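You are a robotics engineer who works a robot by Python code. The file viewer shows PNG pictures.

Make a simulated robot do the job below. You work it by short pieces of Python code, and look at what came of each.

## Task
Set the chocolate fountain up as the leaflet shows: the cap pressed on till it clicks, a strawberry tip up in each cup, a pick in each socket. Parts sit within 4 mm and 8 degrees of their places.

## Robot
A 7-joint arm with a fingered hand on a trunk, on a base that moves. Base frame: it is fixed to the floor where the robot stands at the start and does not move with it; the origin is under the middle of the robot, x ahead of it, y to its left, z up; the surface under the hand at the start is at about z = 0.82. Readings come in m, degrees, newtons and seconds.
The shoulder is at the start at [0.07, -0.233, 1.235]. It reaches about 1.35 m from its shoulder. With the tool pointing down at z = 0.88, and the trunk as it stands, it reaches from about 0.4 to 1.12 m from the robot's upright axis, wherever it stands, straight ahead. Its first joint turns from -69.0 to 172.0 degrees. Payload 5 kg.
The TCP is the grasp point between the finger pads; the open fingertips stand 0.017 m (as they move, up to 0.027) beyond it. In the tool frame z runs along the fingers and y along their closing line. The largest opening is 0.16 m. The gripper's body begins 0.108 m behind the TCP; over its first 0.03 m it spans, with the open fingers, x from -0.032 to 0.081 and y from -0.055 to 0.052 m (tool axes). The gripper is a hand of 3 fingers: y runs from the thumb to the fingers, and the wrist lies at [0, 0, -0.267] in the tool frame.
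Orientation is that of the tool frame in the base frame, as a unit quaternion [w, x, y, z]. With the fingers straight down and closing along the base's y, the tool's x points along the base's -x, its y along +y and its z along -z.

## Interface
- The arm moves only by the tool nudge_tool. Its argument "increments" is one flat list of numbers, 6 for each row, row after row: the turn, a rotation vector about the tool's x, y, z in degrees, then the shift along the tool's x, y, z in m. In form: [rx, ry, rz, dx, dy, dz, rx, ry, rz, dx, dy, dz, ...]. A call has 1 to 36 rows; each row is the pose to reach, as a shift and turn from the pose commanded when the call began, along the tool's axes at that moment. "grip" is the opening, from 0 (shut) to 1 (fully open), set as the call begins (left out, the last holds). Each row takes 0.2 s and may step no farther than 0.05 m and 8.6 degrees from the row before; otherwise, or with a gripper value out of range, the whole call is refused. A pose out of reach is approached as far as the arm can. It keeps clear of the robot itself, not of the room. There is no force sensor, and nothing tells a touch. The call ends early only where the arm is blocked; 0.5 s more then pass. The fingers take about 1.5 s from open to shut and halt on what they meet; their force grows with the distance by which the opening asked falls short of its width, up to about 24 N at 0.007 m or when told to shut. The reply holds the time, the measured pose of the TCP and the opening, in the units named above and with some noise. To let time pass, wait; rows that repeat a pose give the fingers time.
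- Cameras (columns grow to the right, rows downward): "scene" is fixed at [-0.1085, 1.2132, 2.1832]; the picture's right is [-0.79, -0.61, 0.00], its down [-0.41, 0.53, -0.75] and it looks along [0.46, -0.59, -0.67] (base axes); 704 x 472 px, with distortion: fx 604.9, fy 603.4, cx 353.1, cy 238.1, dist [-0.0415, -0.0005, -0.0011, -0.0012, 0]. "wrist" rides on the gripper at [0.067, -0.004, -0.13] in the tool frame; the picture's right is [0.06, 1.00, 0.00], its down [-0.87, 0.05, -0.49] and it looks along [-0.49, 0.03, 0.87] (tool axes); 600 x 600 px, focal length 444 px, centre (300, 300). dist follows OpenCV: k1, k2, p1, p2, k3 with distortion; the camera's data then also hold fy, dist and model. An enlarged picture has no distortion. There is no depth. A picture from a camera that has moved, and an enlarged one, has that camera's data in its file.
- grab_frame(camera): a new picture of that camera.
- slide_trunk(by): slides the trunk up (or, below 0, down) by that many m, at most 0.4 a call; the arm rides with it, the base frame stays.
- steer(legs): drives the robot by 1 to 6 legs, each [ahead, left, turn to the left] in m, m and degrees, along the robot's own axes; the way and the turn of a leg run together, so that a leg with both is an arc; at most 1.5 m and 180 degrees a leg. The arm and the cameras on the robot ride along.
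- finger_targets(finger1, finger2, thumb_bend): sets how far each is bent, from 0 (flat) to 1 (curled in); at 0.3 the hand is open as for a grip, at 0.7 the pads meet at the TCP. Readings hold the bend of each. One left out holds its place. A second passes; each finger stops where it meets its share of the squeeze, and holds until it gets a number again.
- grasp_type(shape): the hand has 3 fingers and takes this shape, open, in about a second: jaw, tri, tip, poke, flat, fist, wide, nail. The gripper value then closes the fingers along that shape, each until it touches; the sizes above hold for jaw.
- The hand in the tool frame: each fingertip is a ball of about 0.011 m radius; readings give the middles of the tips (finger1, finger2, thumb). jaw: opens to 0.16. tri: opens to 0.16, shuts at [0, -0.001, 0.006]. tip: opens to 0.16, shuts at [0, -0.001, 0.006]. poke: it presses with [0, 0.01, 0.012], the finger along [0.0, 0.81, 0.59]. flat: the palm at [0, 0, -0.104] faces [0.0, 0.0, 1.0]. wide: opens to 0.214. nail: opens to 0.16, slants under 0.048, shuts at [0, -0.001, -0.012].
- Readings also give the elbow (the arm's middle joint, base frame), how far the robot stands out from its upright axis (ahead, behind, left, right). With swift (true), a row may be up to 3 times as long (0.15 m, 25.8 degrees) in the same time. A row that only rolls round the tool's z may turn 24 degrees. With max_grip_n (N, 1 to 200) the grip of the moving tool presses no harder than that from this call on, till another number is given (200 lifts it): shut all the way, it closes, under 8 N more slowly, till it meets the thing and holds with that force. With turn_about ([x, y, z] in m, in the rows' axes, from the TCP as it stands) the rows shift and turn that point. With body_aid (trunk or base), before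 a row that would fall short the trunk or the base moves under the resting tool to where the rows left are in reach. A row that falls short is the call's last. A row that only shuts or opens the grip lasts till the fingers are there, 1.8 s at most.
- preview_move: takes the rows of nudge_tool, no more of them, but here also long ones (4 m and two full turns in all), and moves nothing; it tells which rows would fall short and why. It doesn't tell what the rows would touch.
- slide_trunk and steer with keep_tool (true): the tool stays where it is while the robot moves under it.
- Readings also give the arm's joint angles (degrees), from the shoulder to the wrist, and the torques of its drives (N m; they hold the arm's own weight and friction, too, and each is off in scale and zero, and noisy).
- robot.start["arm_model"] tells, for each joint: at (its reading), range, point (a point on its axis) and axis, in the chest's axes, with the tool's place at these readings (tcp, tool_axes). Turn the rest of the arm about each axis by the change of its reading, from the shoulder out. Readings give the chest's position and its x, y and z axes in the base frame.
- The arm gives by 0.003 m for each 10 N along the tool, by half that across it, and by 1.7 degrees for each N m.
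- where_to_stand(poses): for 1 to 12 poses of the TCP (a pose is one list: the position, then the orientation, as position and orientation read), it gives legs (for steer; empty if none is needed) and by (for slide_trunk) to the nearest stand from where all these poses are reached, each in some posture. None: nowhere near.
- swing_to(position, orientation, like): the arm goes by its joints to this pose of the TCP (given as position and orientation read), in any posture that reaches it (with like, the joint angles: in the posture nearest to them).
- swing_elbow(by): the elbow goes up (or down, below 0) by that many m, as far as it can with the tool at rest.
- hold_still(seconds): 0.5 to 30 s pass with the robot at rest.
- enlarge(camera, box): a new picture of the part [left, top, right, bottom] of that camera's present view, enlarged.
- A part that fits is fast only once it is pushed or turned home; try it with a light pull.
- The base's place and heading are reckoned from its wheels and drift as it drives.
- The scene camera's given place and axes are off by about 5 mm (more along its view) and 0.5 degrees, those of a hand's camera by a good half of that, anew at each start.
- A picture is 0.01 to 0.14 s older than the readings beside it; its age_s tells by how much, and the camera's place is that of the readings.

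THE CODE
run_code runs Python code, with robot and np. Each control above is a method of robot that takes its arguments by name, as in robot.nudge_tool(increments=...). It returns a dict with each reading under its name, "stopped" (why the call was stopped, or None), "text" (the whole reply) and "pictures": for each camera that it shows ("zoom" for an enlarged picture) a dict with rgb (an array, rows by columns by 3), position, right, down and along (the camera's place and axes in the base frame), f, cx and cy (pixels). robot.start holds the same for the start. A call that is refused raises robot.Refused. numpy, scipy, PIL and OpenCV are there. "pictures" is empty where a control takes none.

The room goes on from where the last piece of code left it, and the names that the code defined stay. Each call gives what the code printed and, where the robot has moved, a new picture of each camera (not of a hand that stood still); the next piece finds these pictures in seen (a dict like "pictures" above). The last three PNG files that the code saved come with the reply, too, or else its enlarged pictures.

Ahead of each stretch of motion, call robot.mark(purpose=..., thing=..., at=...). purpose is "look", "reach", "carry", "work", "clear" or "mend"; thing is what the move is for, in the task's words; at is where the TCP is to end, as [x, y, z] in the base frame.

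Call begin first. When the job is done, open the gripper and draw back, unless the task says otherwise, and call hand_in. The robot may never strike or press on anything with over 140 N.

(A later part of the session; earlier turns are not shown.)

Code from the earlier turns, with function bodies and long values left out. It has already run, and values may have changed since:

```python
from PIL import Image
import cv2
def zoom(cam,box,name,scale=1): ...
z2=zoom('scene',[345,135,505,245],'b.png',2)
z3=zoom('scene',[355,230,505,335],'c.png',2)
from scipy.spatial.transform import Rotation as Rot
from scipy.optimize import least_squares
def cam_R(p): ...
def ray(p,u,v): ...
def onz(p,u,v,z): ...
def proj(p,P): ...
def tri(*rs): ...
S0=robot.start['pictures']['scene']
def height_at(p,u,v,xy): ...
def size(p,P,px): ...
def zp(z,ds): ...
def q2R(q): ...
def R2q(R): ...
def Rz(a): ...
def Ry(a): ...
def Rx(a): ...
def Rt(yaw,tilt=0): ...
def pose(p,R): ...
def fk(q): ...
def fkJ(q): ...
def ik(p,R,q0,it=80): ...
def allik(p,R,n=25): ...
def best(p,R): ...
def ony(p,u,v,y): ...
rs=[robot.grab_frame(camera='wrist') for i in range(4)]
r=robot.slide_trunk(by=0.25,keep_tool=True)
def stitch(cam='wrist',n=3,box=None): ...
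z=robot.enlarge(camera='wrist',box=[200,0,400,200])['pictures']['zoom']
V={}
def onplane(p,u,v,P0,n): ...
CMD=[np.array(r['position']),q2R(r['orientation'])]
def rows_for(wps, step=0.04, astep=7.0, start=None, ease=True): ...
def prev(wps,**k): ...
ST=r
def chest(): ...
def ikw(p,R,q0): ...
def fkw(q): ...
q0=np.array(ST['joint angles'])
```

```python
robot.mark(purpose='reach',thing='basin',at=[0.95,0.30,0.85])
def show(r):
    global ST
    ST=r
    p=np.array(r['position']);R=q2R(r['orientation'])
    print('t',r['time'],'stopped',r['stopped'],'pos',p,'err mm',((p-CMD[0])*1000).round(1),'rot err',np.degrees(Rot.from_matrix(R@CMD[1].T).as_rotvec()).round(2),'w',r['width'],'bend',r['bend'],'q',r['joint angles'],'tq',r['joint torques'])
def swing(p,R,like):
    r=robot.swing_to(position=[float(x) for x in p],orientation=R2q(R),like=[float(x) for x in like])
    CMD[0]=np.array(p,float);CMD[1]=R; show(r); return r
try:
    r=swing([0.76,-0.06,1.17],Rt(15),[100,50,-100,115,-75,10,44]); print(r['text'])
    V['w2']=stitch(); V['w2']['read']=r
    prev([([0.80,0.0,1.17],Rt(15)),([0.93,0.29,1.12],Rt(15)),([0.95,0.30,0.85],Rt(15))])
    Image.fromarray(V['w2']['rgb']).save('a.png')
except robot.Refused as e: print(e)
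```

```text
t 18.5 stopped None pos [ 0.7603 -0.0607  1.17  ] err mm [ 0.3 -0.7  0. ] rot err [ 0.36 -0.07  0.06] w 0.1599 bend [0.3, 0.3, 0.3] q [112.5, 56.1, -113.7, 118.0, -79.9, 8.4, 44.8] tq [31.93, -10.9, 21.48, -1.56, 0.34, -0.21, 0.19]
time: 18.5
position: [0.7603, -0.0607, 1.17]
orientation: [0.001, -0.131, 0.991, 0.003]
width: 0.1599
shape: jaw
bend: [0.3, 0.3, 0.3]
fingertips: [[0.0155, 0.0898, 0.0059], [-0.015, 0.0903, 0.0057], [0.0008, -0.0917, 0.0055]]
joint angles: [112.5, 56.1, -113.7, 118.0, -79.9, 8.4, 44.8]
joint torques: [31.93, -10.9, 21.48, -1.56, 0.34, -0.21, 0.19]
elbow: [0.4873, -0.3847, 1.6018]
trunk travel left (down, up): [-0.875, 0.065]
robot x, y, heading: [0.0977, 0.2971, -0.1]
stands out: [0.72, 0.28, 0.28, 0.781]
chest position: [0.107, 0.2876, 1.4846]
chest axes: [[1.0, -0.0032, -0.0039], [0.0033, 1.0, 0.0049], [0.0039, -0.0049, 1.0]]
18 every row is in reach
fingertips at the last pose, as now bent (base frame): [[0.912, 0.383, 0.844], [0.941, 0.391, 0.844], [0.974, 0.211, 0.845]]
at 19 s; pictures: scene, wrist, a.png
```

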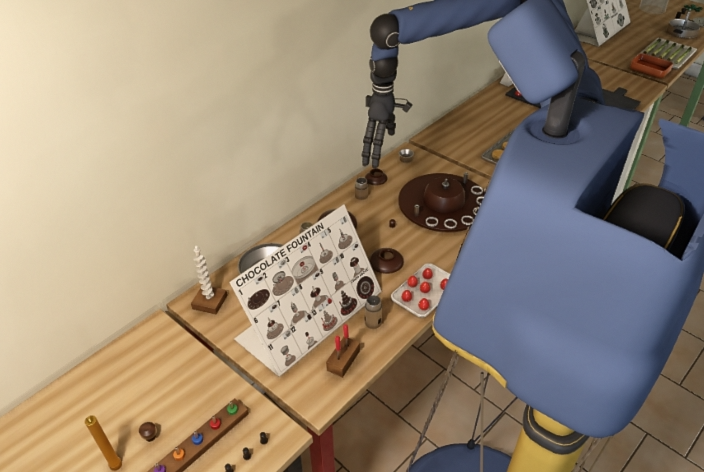

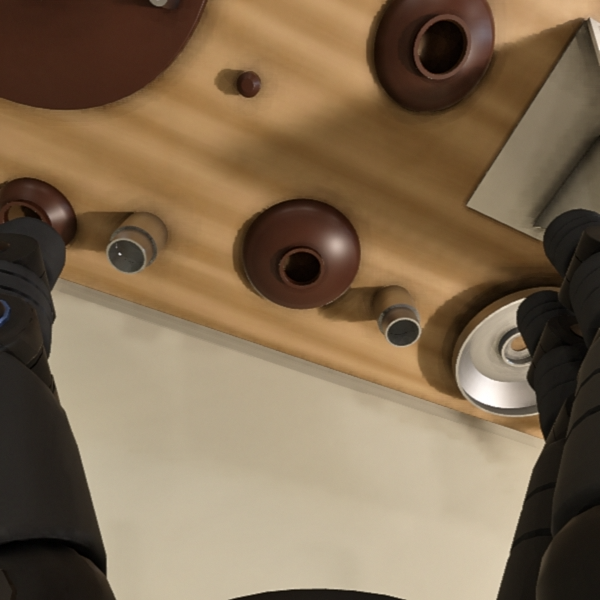

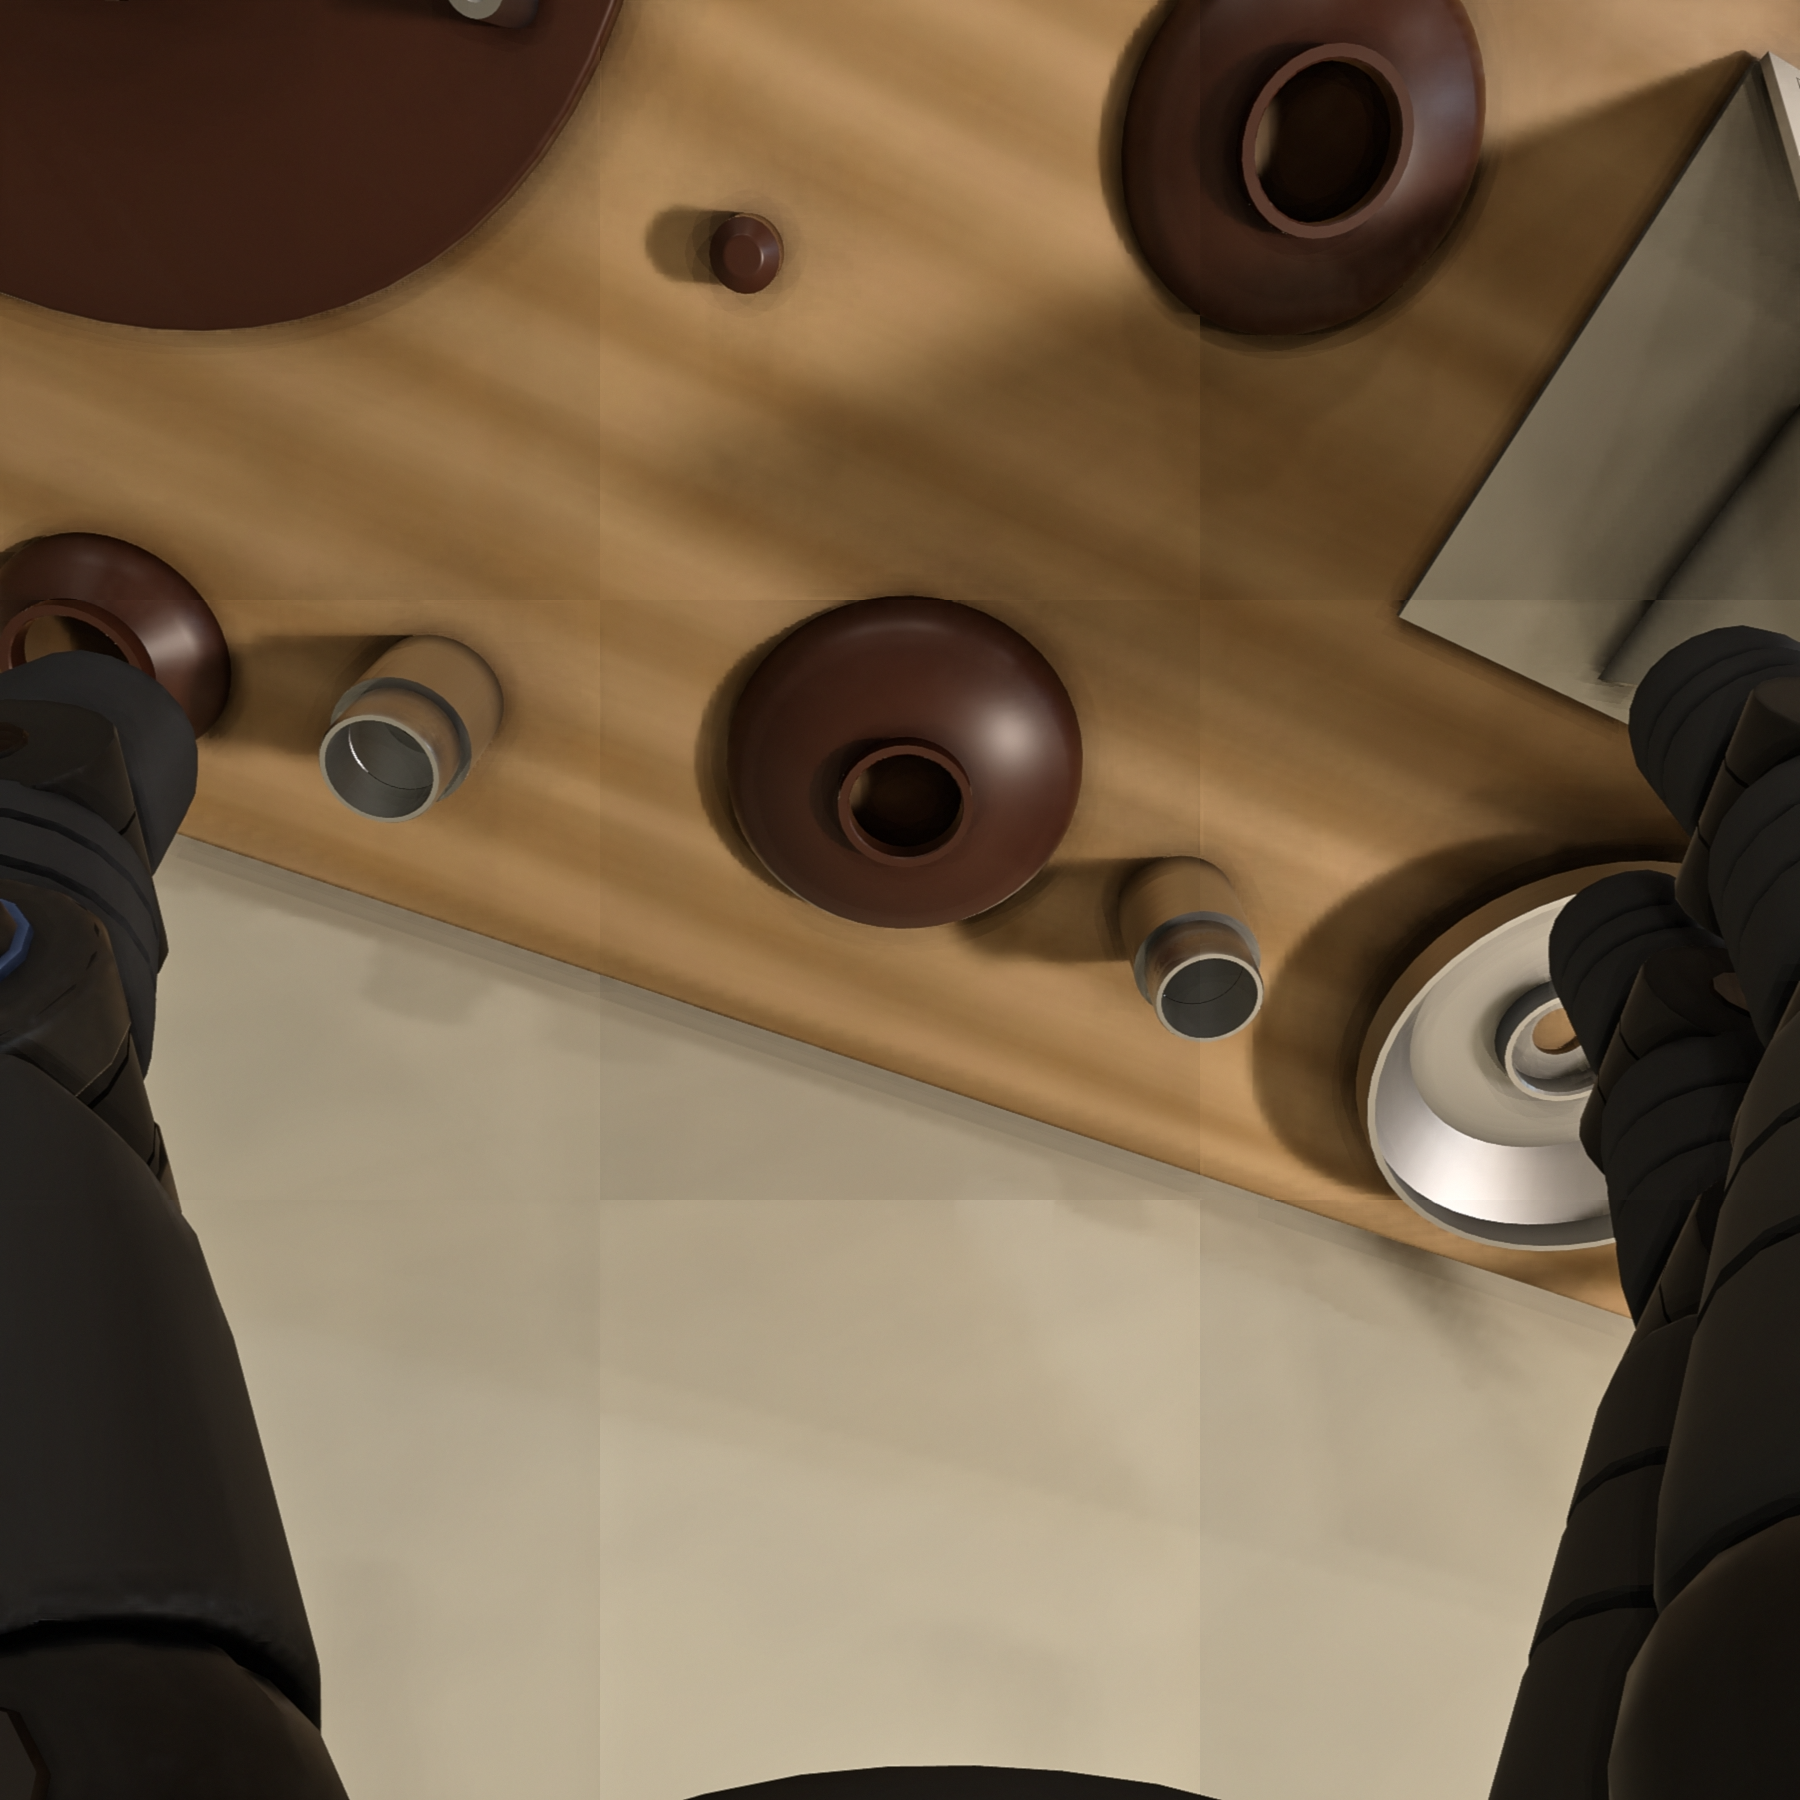

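```python
def go(wps,grip=None,force=None,step=0.04,astep=7.0,hold=0,check=True,quiet=False):
    rows=rows_for(wps,step=step,astep=astep)
    if hold: rows=np.vstack([rows]+[rows[-1]]*hold)
    assert len(rows)<=36,len(rows)
    inc=[float(x) for x in rows.ravel()]
    if check:
        pv=robot.preview_move(increments=inc)
        if 'every row is in reach' not in pv['text']:
            print('NOT MOVED:',pv['text']); raise RuntimeError('reach')
    kw={}
    if grip is not None: kw['grip']=float(grip)
    if force is not None: kw['max_grip_n']=force
    r=robot.nudge_tool(increments=inc,**kw)
    CMD[0]=np.array(wps[-1][0],float);CMD[1]=wps[-1][1]
    show(r)
    if r['stopped']: print(r['text'])
    return r
def snap(name,n=3,box=None,save='a.png',size=1200):
    V[name]=stitch(n=n,box=box); V[name]['read']=ST; V[name]['cmd']=(CMD[0].copy(),CMD[1].copy())
    if save:
        im=Image.fromarray(V[name]['rgb'])
        if size and im.width!=size: im=im.resize((size,int(im.height*size/im.width)),Image.LANCZOS)
        im.save(save)
    return V[name]
Bc=onz(V['w2'],1560,1028,0.825); print(Bc)
print(tri(ray(V['w1'],1075,1142),ray(V['w2'],380,767)),tri(ray(V['w1'],1336,641),ray(V['w2'],742,254)))
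r=go([([0.87,0.08,1.16],Rt(15)),([Bc[0]-0.02,Bc[1]-0.02,1.10],Rt(15))])
snap('w3')
```

```text
[0.9202 0.2974 0.825 ]
(array([ 0.923 , -0.1872,  0.8906]), [0.0009089302908414598, 0.0009089302908417687]) (array([ 0.7394, -0.1169,  0.8478]), [0.0004323256200425351, 0.0004323256200424247])
t 21.2 stopped None pos [0.901  0.279  1.1009] err mm [0.8 1.6 0.9] rot err [0.11 0.01 0.06] w 0.1599 bend [0.3, 0.3, 0.3] q [104.5, 17.7, -114.9, 93.3, -68.8, 12.4, 59.6] tq [48.7, 2.79, 21.44, -2.91, 0.33, -0.28, 0.14]
at 21 s; pictures: scene, wrist, a.png
```

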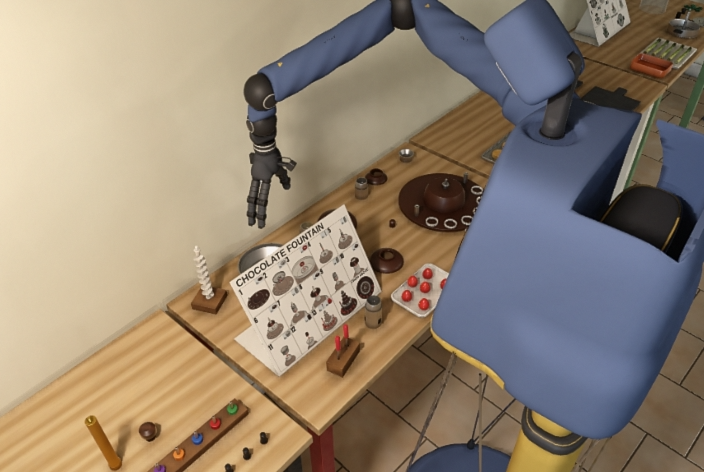

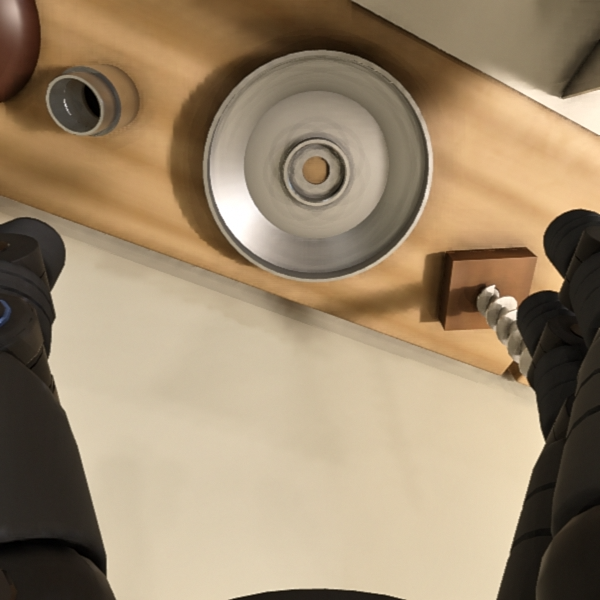

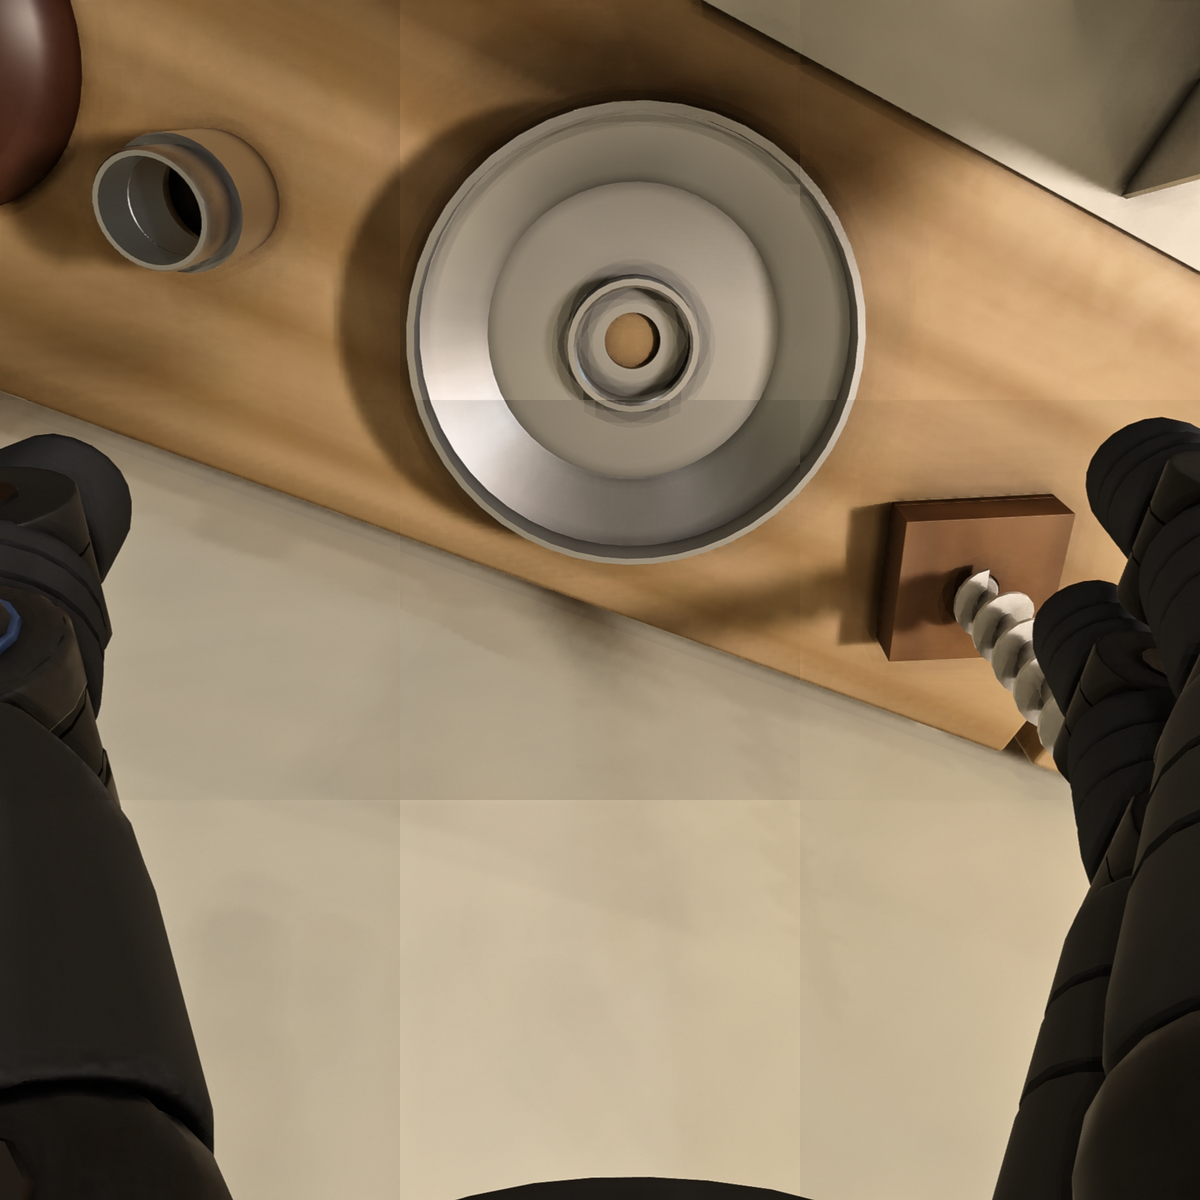

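```python
from scipy.ndimage import map_coordinates, gaussian_filter
def gray(v):
    if '_g' not in v: v['_g']=gaussian_filter(v['rgb'].astype(float),(0.8,0.8,0))
    return v['_g']
def circ(C,r,th,Rn=None):
    P=np.stack([r*np.cos(th),r*np.sin(th),0*th],1)
    if Rn is not None: P=P@Rn.T
    return np.array(C)+P
def edges(v,C,r,win,pol=0,th=None,Rn=None):
    # pol>0: brighter outside, <0 darker outside, 0 any
    if th is None: th=np.radians(np.arange(0,360,4.))
    a=proj(v,circ(C,r,th,Rn)); t=proj(v,circ(C,r,th+0.01,Rn))-a; n=np.stack([t[:,1],-t[:,0]],1); n/=np.linalg.norm(n,axis=1)[:,None]
    o=proj(v,circ(C,r*1.01,th,Rn))-a; n*=np.sign((n*o).sum(1))[:,None]
    s=np.arange(-win,win+.01,0.25); X=a[:,None,:]+s[None,:,None]*n[:,None,:]
    g=gray(v); I=np.stack([map_coordinates(g[...,c],[X[...,1]-0.5,X[...,0]-0.5],order=1,mode='nearest') for c in range(3)],-1)
    D=np.gradient(I,axis=1)*4
    G=np.linalg.norm(D,axis=2)/1.73 if pol==0 else pol*D.mean(2)
    G=gaussian_filter(G,(0,1.5)); k=G.argmax(1); gm=G.max(1)
    H,W=g.shape[:2]; ok=(k>1)&(k<len(s)-2)&(gm>2)&(a[:,0]>win)&(a[:,1]>win)&(a[:,0]<W-win)&(a[:,1]<H-win)
    return X[np.arange(len(k)),k][ok]
def backp(v,E,C,Rn=None):
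    nrm=np.array([0,0,1.]) if Rn is None else Rn[:,2]
    d=np.stack([(E[:,0]-v['cx'])/v['f'],(E[:,1]-v['cy'])/v['f'],np.ones(len(E))],1)@cam_R(v); o=np.array(v['position'])
    return o+d*(((np.array(C)-o)@nrm)/(d@nrm))[:,None]
def fitcirc(v,C,r,wins=(8,4,2.5),pol=0,th=None,fixr=False):
    C=np.array(C,float)
    for w in wins:
        E=edges(v,C,r,w,pol,th); Q=backp(v,E,C); px=np.linalg.norm(C-v['position'])/v['f']
        f=lambda x:(np.hypot(Q[:,0]-x[0],Q[:,1]-x[1])-(r if fixr else x[2]))/px
        s=least_squares(f,[C[0],C[1],r],loss='cauchy',f_scale=0.7,x_scale=0.001)
        C[:2]=s.x[:2]; r=r if fixr else s.x[2]
    res=f(s.x); inl=np.abs(res)<1.2
    return dict(C=C,r=r,n=int(inl.sum()),rms=float(np.sqrt(np.mean(res[inl]**2))),E=E[inl])
def overlay(v,circs,name='a.png',box=None,size=1000,pts=None):
    im=v['rgb']; H,W=im.shape[:2]
    if box is None: box=[0,0,W,H]
    box=[int(max(0,box[0])),int(max(0,box[1])),int(min(W,box[2])),int(min(H,box[3]))]
    s=size/max(box[2]-box[0],box[3]-box[1]); im=cv2.resize(im[box[1]:box[3],box[0]:box[2]],None,fx=s,fy=s,interpolation=cv2.INTER_CUBIC).copy()
    for c in circs:
        a=(proj(v,circ(c[0],c[1],np.radians(np.arange(0,360,5.)),c[2] if len(c)>2 else None))-box[:2])*s-0.5
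        for p in a: cv2.circle(im,(int(round(p[0]*16)),int(round(p[1]*16))),18,(0,255,0),-1,cv2.LINE_AA,4)
    if pts is not None:
        for p in (proj(v,pts)-box[:2])*s-0.5: cv2.drawMarker(im,(int(round(p[0])),int(round(p[1]))),(0,255,255),cv2.MARKER_CROSS,12,1)
    if name: Image.fromarray(im).save(name)
    return im
def around(v,C,m):
    a=proj(v,[C])[0]; h=m*v['f']/np.dot(np.array(C)-v['position'],v['along']); return [a[0]-h,a[1]-h,a[0]+h,a[1]+h]
OBS=[]
def obs(vn,name,uv,z,r,pol=-1,th=None,wins=(8,4,2.5),add=True):
    v=V[vn]; C=onz(v,uv[0],uv[1],z) if len(uv)==2 else np.array(uv,float)
    f=fitcirc(v,C,r,wins,pol,th); print(vn,name,f['C'],round(f['r'],5),f['n'],round(f['rms'],2))
    if add:
        OBS[:]=[o for o in OBS if not(o['v']==vn and o['name']==name)]
        OBS.append(dict(v=vn,name=name,**f))
    return f
V['s2']=z2; V['s3']=z3
obs('w1','tubeA',(1075,1142),0.890,0.0205); obs('w2','tubeA',(380,767),0.890,0.0205)
obs('w2','tubeB',(1209,997),0.890,0.0205); obs('w3','tubeB',(222,315),0.890,0.0205)
obs('w1','crown',(333,1043),0.852,0.029)
obs('w1','sockR',(200,319),0.875,0.008); obs('w1','sockL',(1125,522),0.875,0.008)
obs('w1','cup1',(281,76),0.84,0.0215);obs('w1','cup6',(1139,280),0.84,0.0215);obs('w1','cup5',(1067,52),0.84,0.0215)
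obs('w2','midneck',(1328,140),0.855,0.025,pol=0);obs('w2','bigneck',(904,805),0.855,0.025,pol=0)
obs('w3','basinrim',(953,497),0.855,0.097,pol=0,wins=(14,6,3)); obs('w3','collar',(949,517),0.84,0.029,pol=-1);obs('w3','hole',(949,510),0.826,0.0125,pol=0)
for n,vn in (('a.png','w1'),('b.png','w2'),('c.png','w3')):
    overlay(V[vn],[(o['C'],o['r']) for o in OBS if o['v']==vn],n,box=[0,0,1800,1300],size=1400)
```

```text
w1 tubeA [ 0.9257 -0.1871  0.89  ] 0.01963 71 0.44
w2 tubeA [ 0.9233 -0.1869  0.89  ] 0.01946 68 0.32
w2 tubeB [0.9191 0.1151 0.89  ] 0.01946 84 0.28
w3 tubeB [0.9207 0.1193 0.89  ] 0.01949 88 0.18
w1 crown [ 0.9239 -0.476   0.852 ] 0.02919 90 0.17
w1 sockR [ 0.6579 -0.4651  0.875 ] 0.00801 90 0.1
w1 sockL [ 0.6987 -0.1983  0.875 ] 0.00805 90 0.13
w1 cup1 [ 0.5972 -0.4458  0.84  ] 0.02191 57 0.53
w1 cup6 [ 0.6355 -0.1978  0.84  ] 0.02106 90 0.13
w1 cup5 [ 0.5789 -0.2264  0.84  ] 0.02107 63 0.12
w2 midneck [0.6563 0.0371 0.855 ] 0.02464 85 0.19
w2 bigneck [ 0.8968 -0.0105  0.855 ] 0.02478 77 0.29
w3 basinrim [0.9162 0.3001 0.855 ] 0.09378 24 0.6
w3 collar [0.922  0.3019 0.84  ] 0.02852 90 0.19
w3 hole [0.9225 0.3021 0.826 ] 0.01245 90 0.12
at 21 s; pictures: a.png, b.png, c.png
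```

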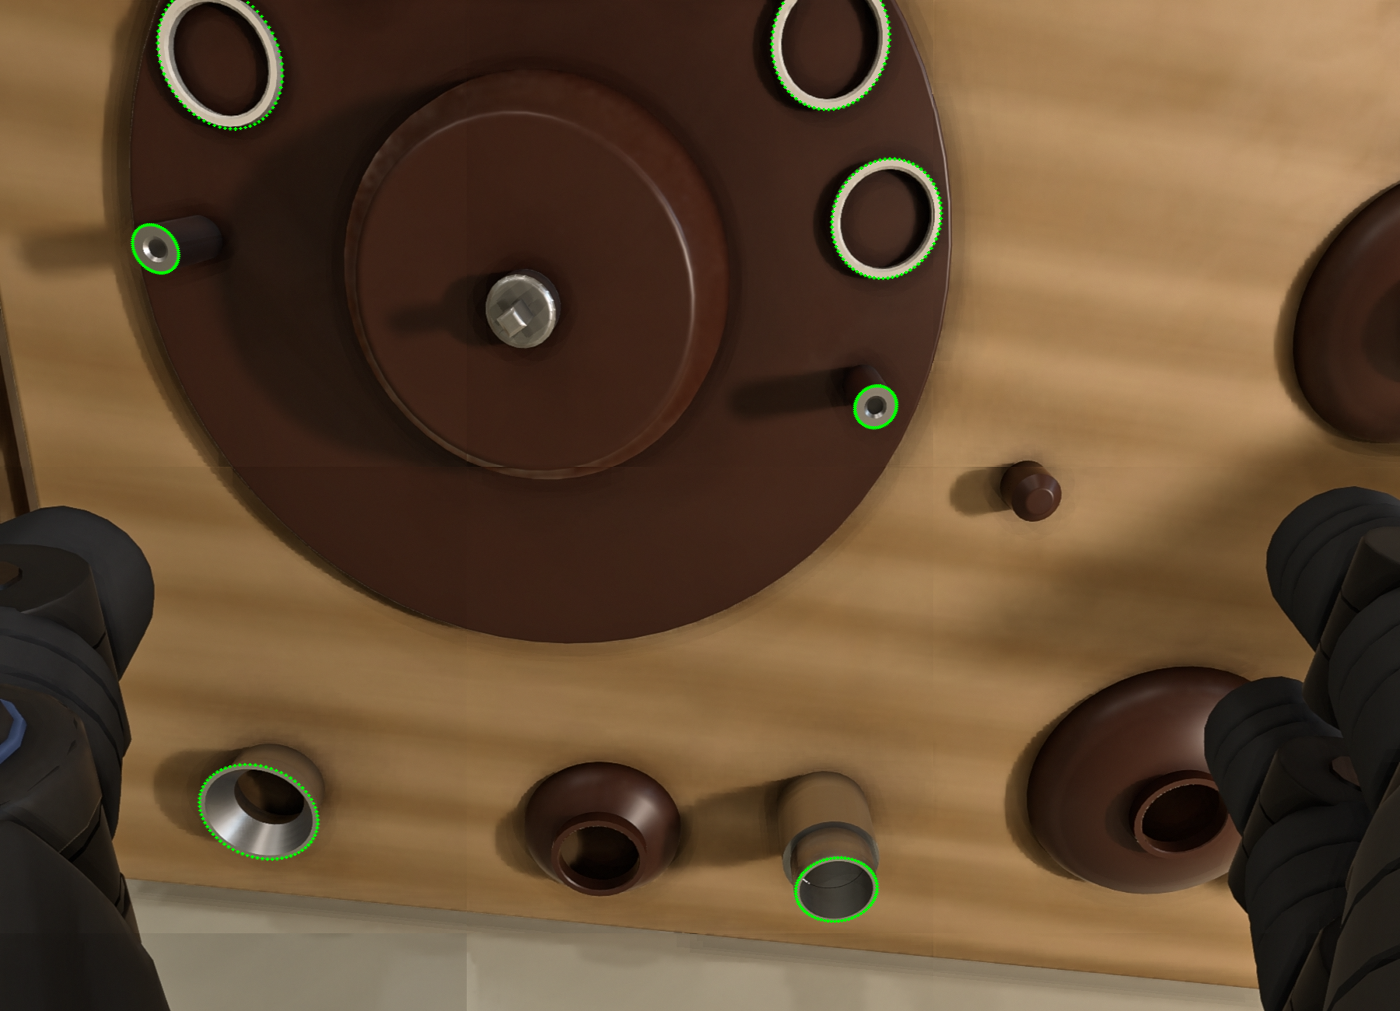

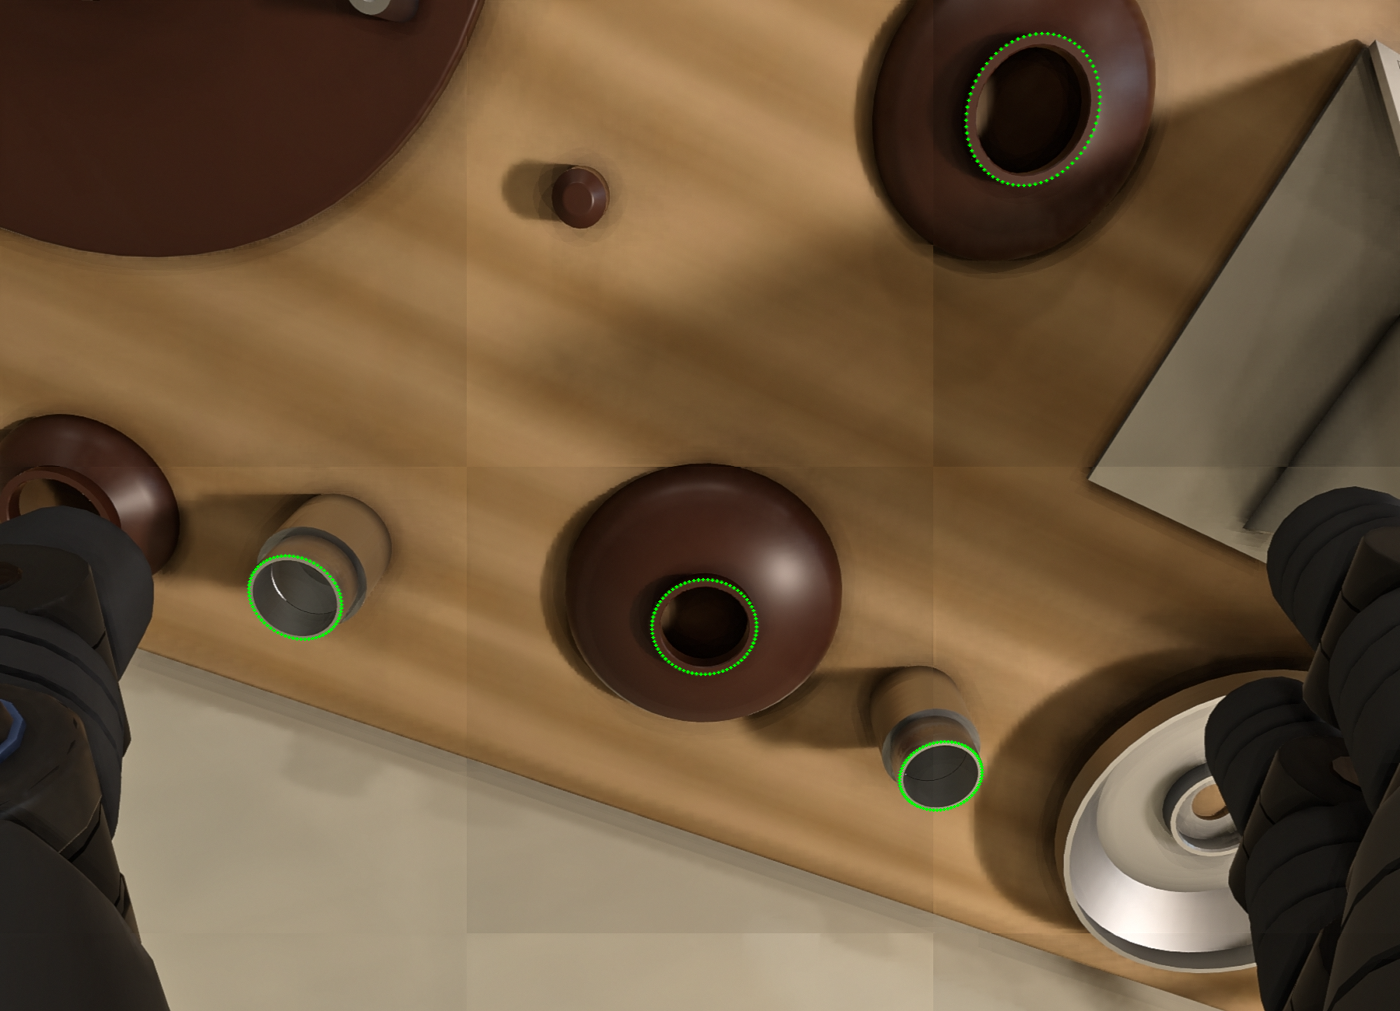

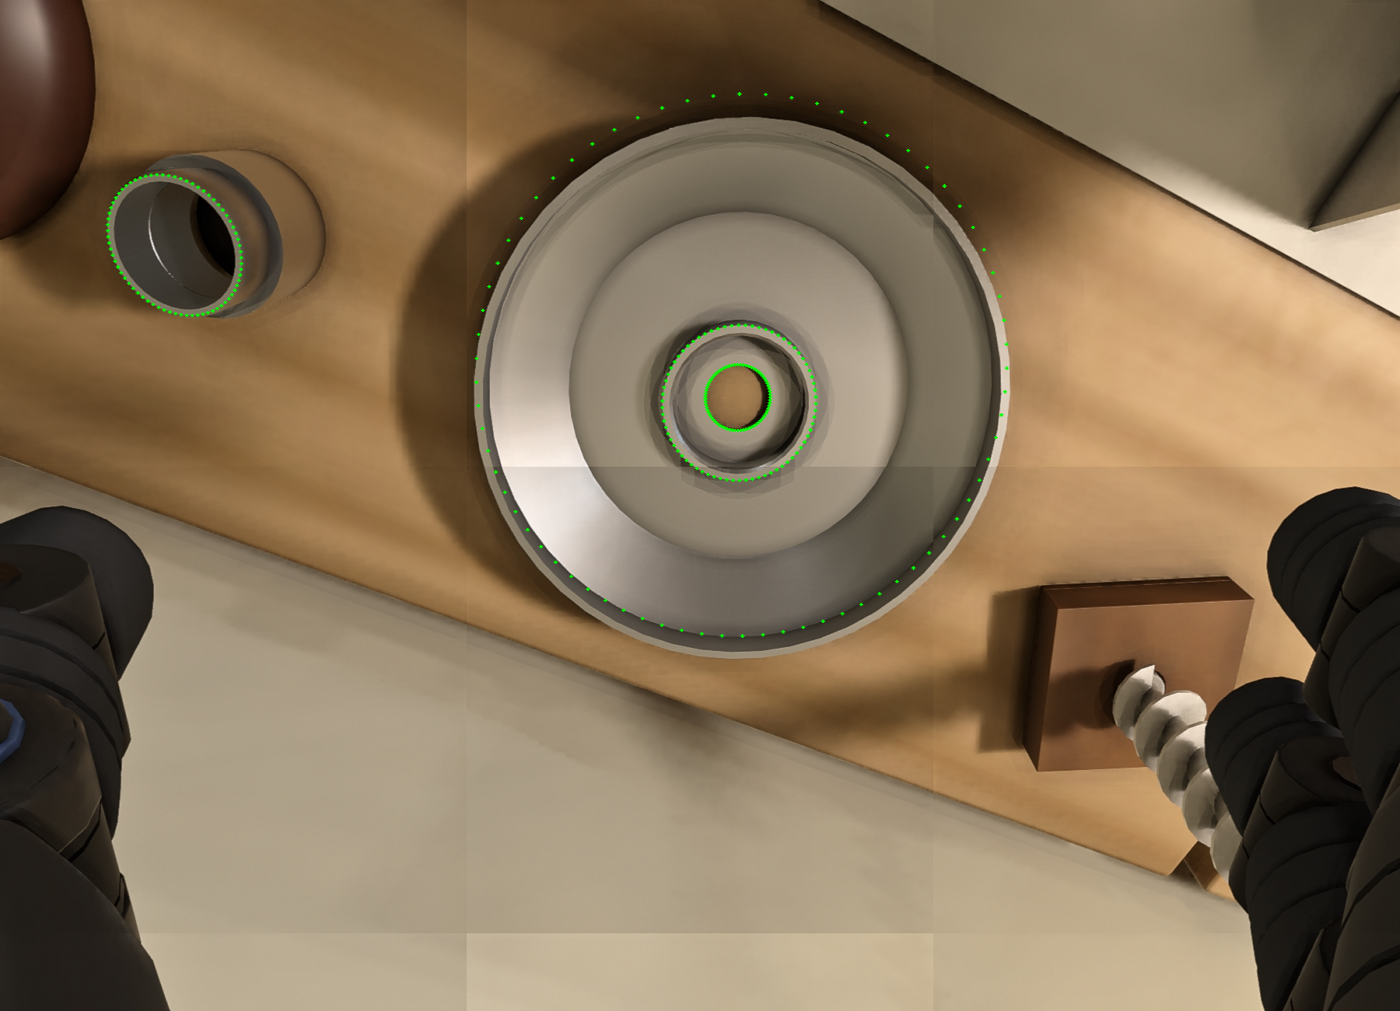

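```python
obs('w3','basinrim',[0.9225,0.302,0.853],0.853,0.0945,pol=0,wins=(5,3))
r=go([([0.922,0.301,0.97],Rt(15))],grip=0.6)
print(r['fingertips'])
snap('w4')
V['sA']=robot.enlarge(camera='scene',box=[395,140,507,215])['pictures']['zoom']
V['sB']=robot.enlarge(camera='scene',box=[335,160,447,235])['pictures']['zoom']
V['sC']=robot.enlarge(camera='scene',box=[335,240,447,335])['pictures']['zoom']
V['sD']=robot.enlarge(camera='scene',box=[225,205,337,280])['pictures']['zoom']
Image.fromarray(np.vstack([np.hstack([V['sA']['rgb'],V['sB']['rgb']]),np.hstack([V['sC']['rgb'],V['sD']['rgb']])])).save('b.png')
```

```text
w3 basinrim [0.923  0.3023 0.853 ] 0.09461 47 0.58
t 22.4 stopped None pos [0.9221 0.3009 0.9709] err mm [ 0.1 -0.1  0.9] rot err [0.33 0.16 0.17] w 0.1047 bend [0.45, 0.45, 0.42] q [95.7, 12.9, -118.9, 84.3, -62.9, 8.0, 56.6] tq [50.62, 1.78, 20.81, -2.06, 0.41, -0.15, 0.18]
[[0.0156, 0.06, 0.0065], [-0.0156, 0.0604, 0.0051], [0.0007, -0.0654, 0.0055]]
at 23 s; pictures: scene, wrist, a.png, b.png
```

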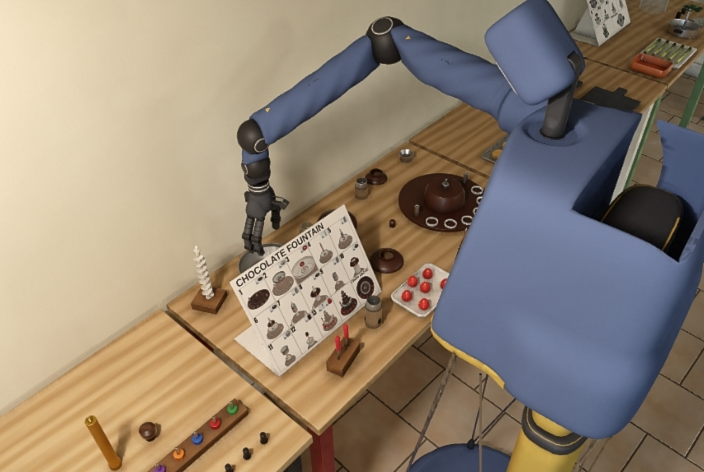

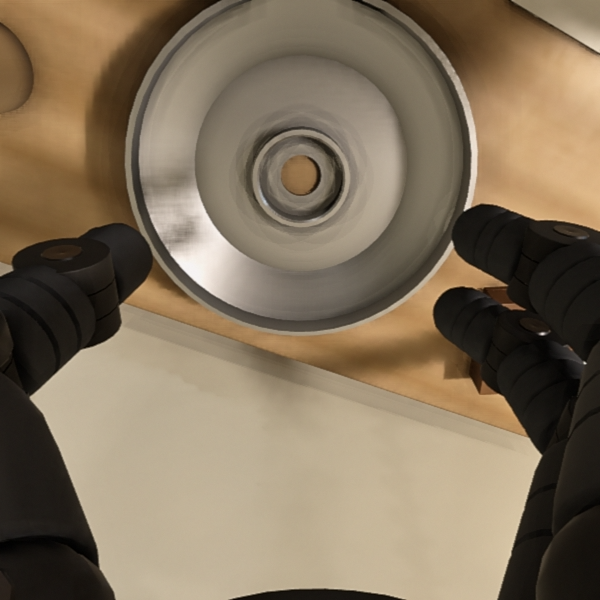

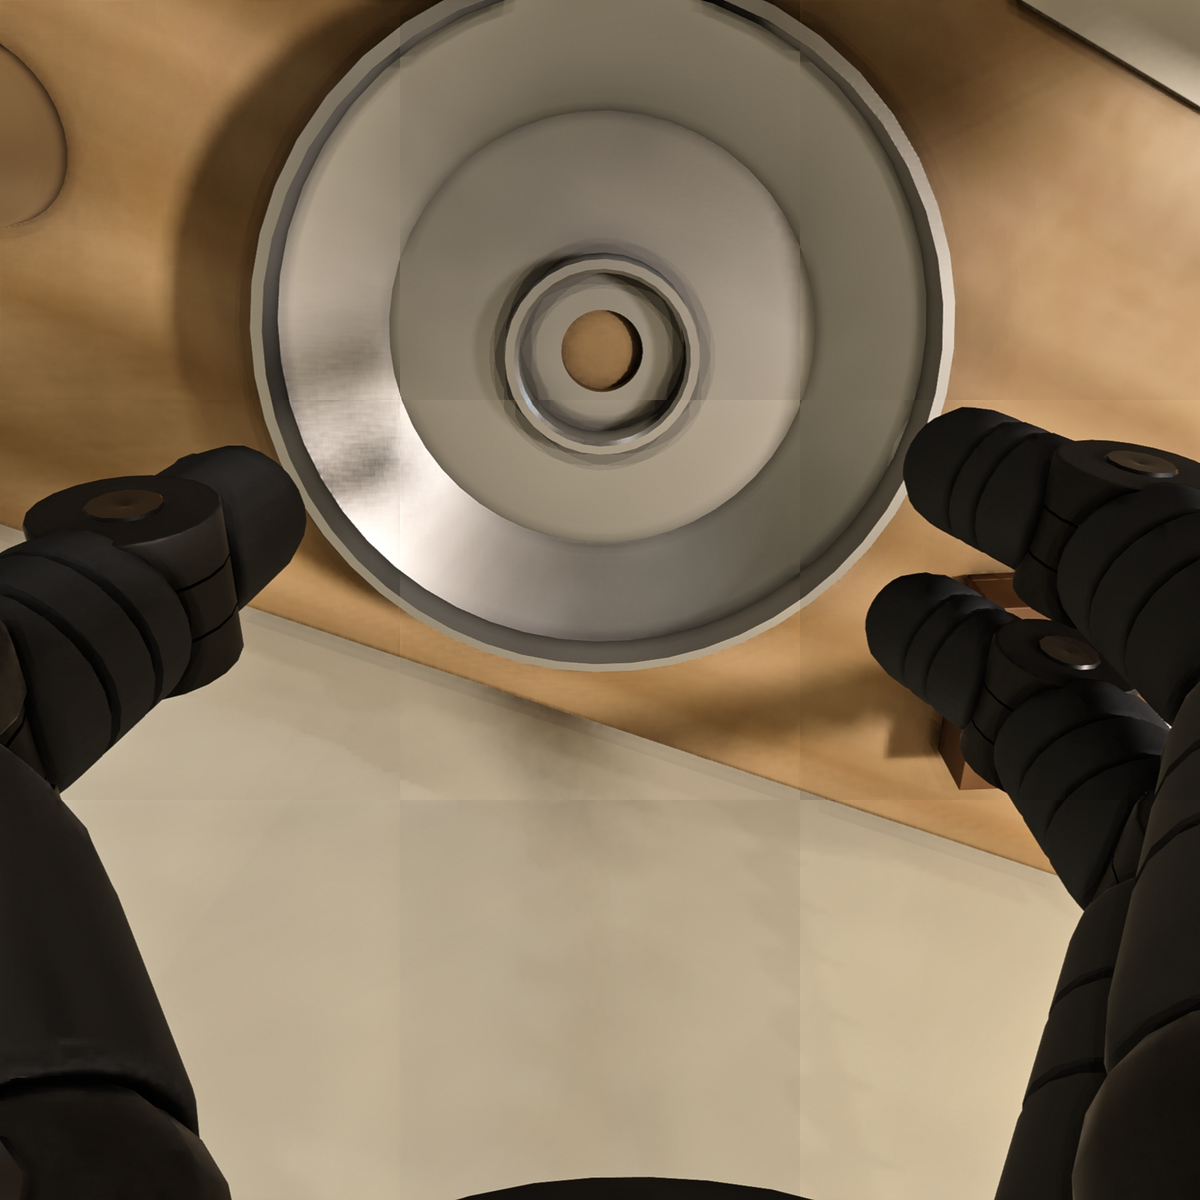

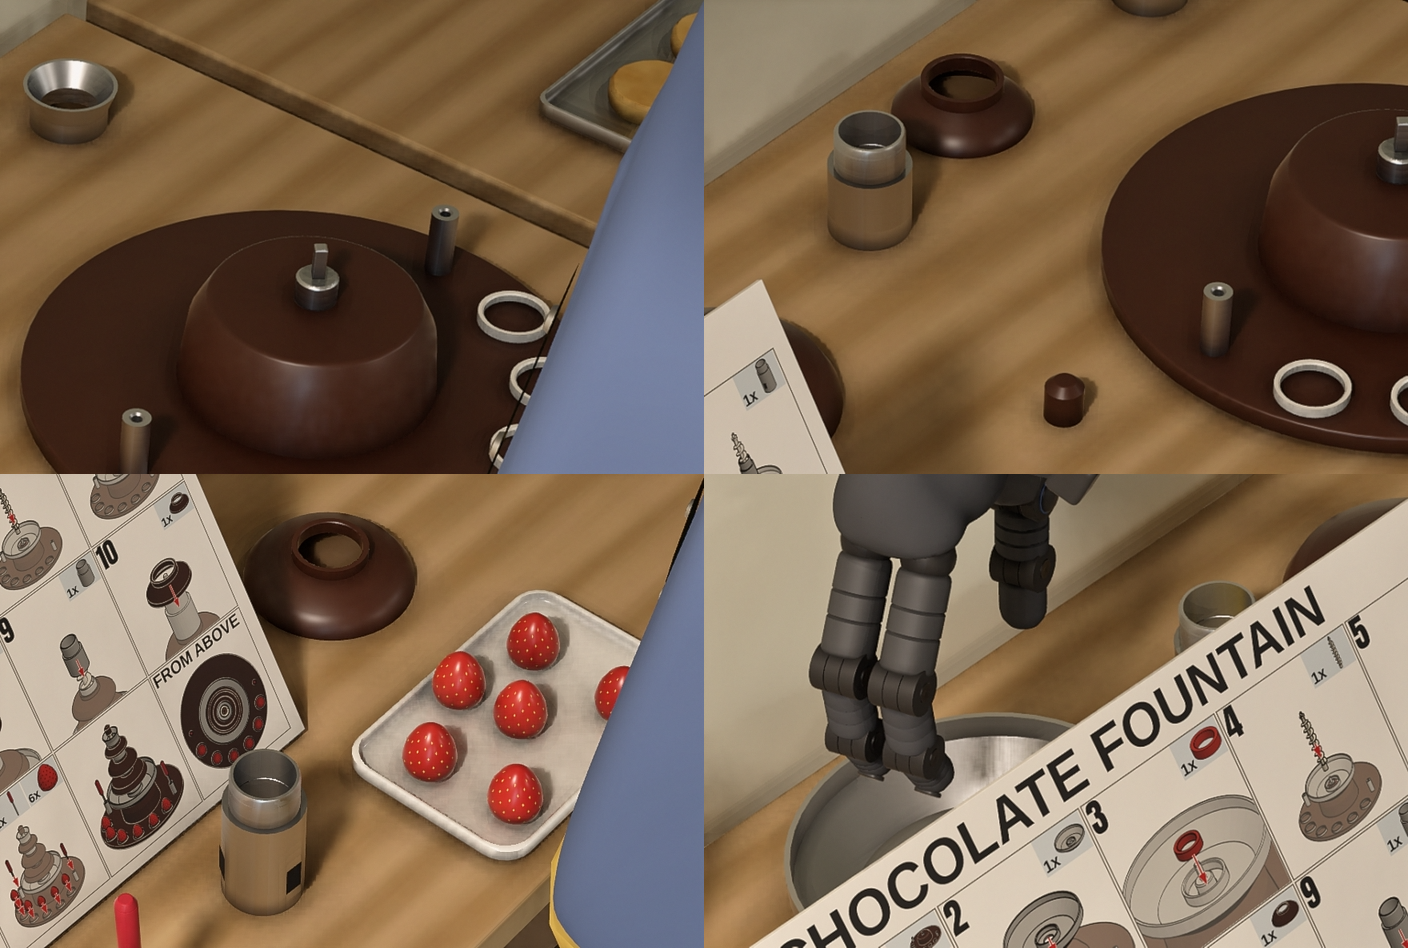

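```python
obs('w4','collar',(903,534),0.84,0.0285,wins=(6,3)); obs('w4','hole',(903,526),0.826,0.0125,pol=0)
obs('w4','basinrim',[0.923,0.3023,0.853],0.853,0.0946,pol=0,wins=(10,5,3))
obs('w4','floor',[0.923,0.3023,0.826],0.826,0.063,pol=0,wins=(14,6,3)); obs('w3','floor',[0.923,0.3023,0.826],0.826,0.063,pol=0,wins=(10,6,3))
obs('w2','basinrim',(1560,1065),0.853,0.0946,pol=-1,wins=(14,6,3),th=np.radians(np.arange(-130,10,3.)))
obs('w2','collar',(1567,1047),0.84,0.0285,pol=-1,wins=(6,3),th=np.radians(np.arange(-150,10,4.)))
up=np.radians(np.arange(-150,40,4.))
obs('sA','crown',(71,86),0.852,0.030,pol=0,wins=(3,2)); obs('sA','sockR',(445,213),0.875,0.0082,pol=0,wins=(2.5,2)); obs('sA','sockL',(136,417),0.875,0.0082,pol=0,wins=(2.5,2))
obs('sB','tubeA',(166,131),0.886,0.0175,pol=0,wins=(3,2)); obs('sB','cup6',(608,384),0.84,0.0175,pol=1,wins=(3,2));obs('sA','cup1',(514,312),0.84,0.0175,pol=1,wins=(3,2))
obs('sC','midneck',(331,70),0.852,0.025,pol=0,wins=(3,2)); obs('sD','tubeB',(513,131),0.886,0.0175,pol=0,wins=(3,2),th=np.radians(np.arange(-130,90,4.)))
obs('sD','basinrim',(262,368),0.853,0.0975,pol=0,wins=(12,6,3),th=np.radians(np.arange(-80,70,3.)))
ims=[overlay(V[vn],[(o['C'],o['r']) for o in OBS if o['v']==vn],None,size=900) for vn in ('sA','sB','sC','sD')]
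Image.fromarray(np.vstack([np.hstack(ims[:2]),np.hstack(ims[2:])])).save('a.png')
overlay(V['w2'],[(o['C'],o['r']) for o in OBS if o['v']=='w2'],'b.png',box=[1100,800,1800,1300],size=700)
overlay(V['w4'],[(o['C'],o['r']) for o in OBS if o['v']=='w4'],'c.png',box=[300,0,1500,1100],size=900);
```

```text
w4 collar [0.9229 0.3025 0.84  ] 0.02824 90 0.25
w4 hole [0.9234 0.3026 0.826 ] 0.01241 90 0.12
w4 basinrim [0.924  0.3028 0.853 ] 0.09522 27 0.61
w4 floor [0.9234 0.3027 0.826 ] 0.06434 81 0.33
w3 floor [0.9224 0.3022 0.826 ] 0.06474 78 0.24
w2 basinrim [0.9151 0.3078 0.853 ] 0.10595 19 0.55
w2 collar [0.9199 0.2965 0.84  ] 0.02846 36 0.14
sA crown [ 0.9459 -0.4923  0.852 ] 0.02976 61 0.31
sA sockR [ 0.677  -0.4865  0.875 ] 0.0081 80 0.29
sA sockL [ 0.7152 -0.2127  0.875 ] 0.00815 90 0.18
sB tubeA [ 0.9478 -0.2024  0.886 ] 0.01815 86 0.31
sB cup6 [ 0.651  -0.2136  0.84  ] 0.01785 90 0.21
sA cup1 [ 0.6154 -0.4679  0.84  ] 0.01783 86 0.24
sC midneck [0.6707 0.0284 0.852 ] 0.02525 80 0.31
sD tubeB [0.9391 0.1083 0.886 ] 0.01812 55 0.17
sD basinrim [0.9209 0.3128 0.853 ] 0.12238 15 0.43
at 23 s; pictures: a.png, b.png, c.png
```

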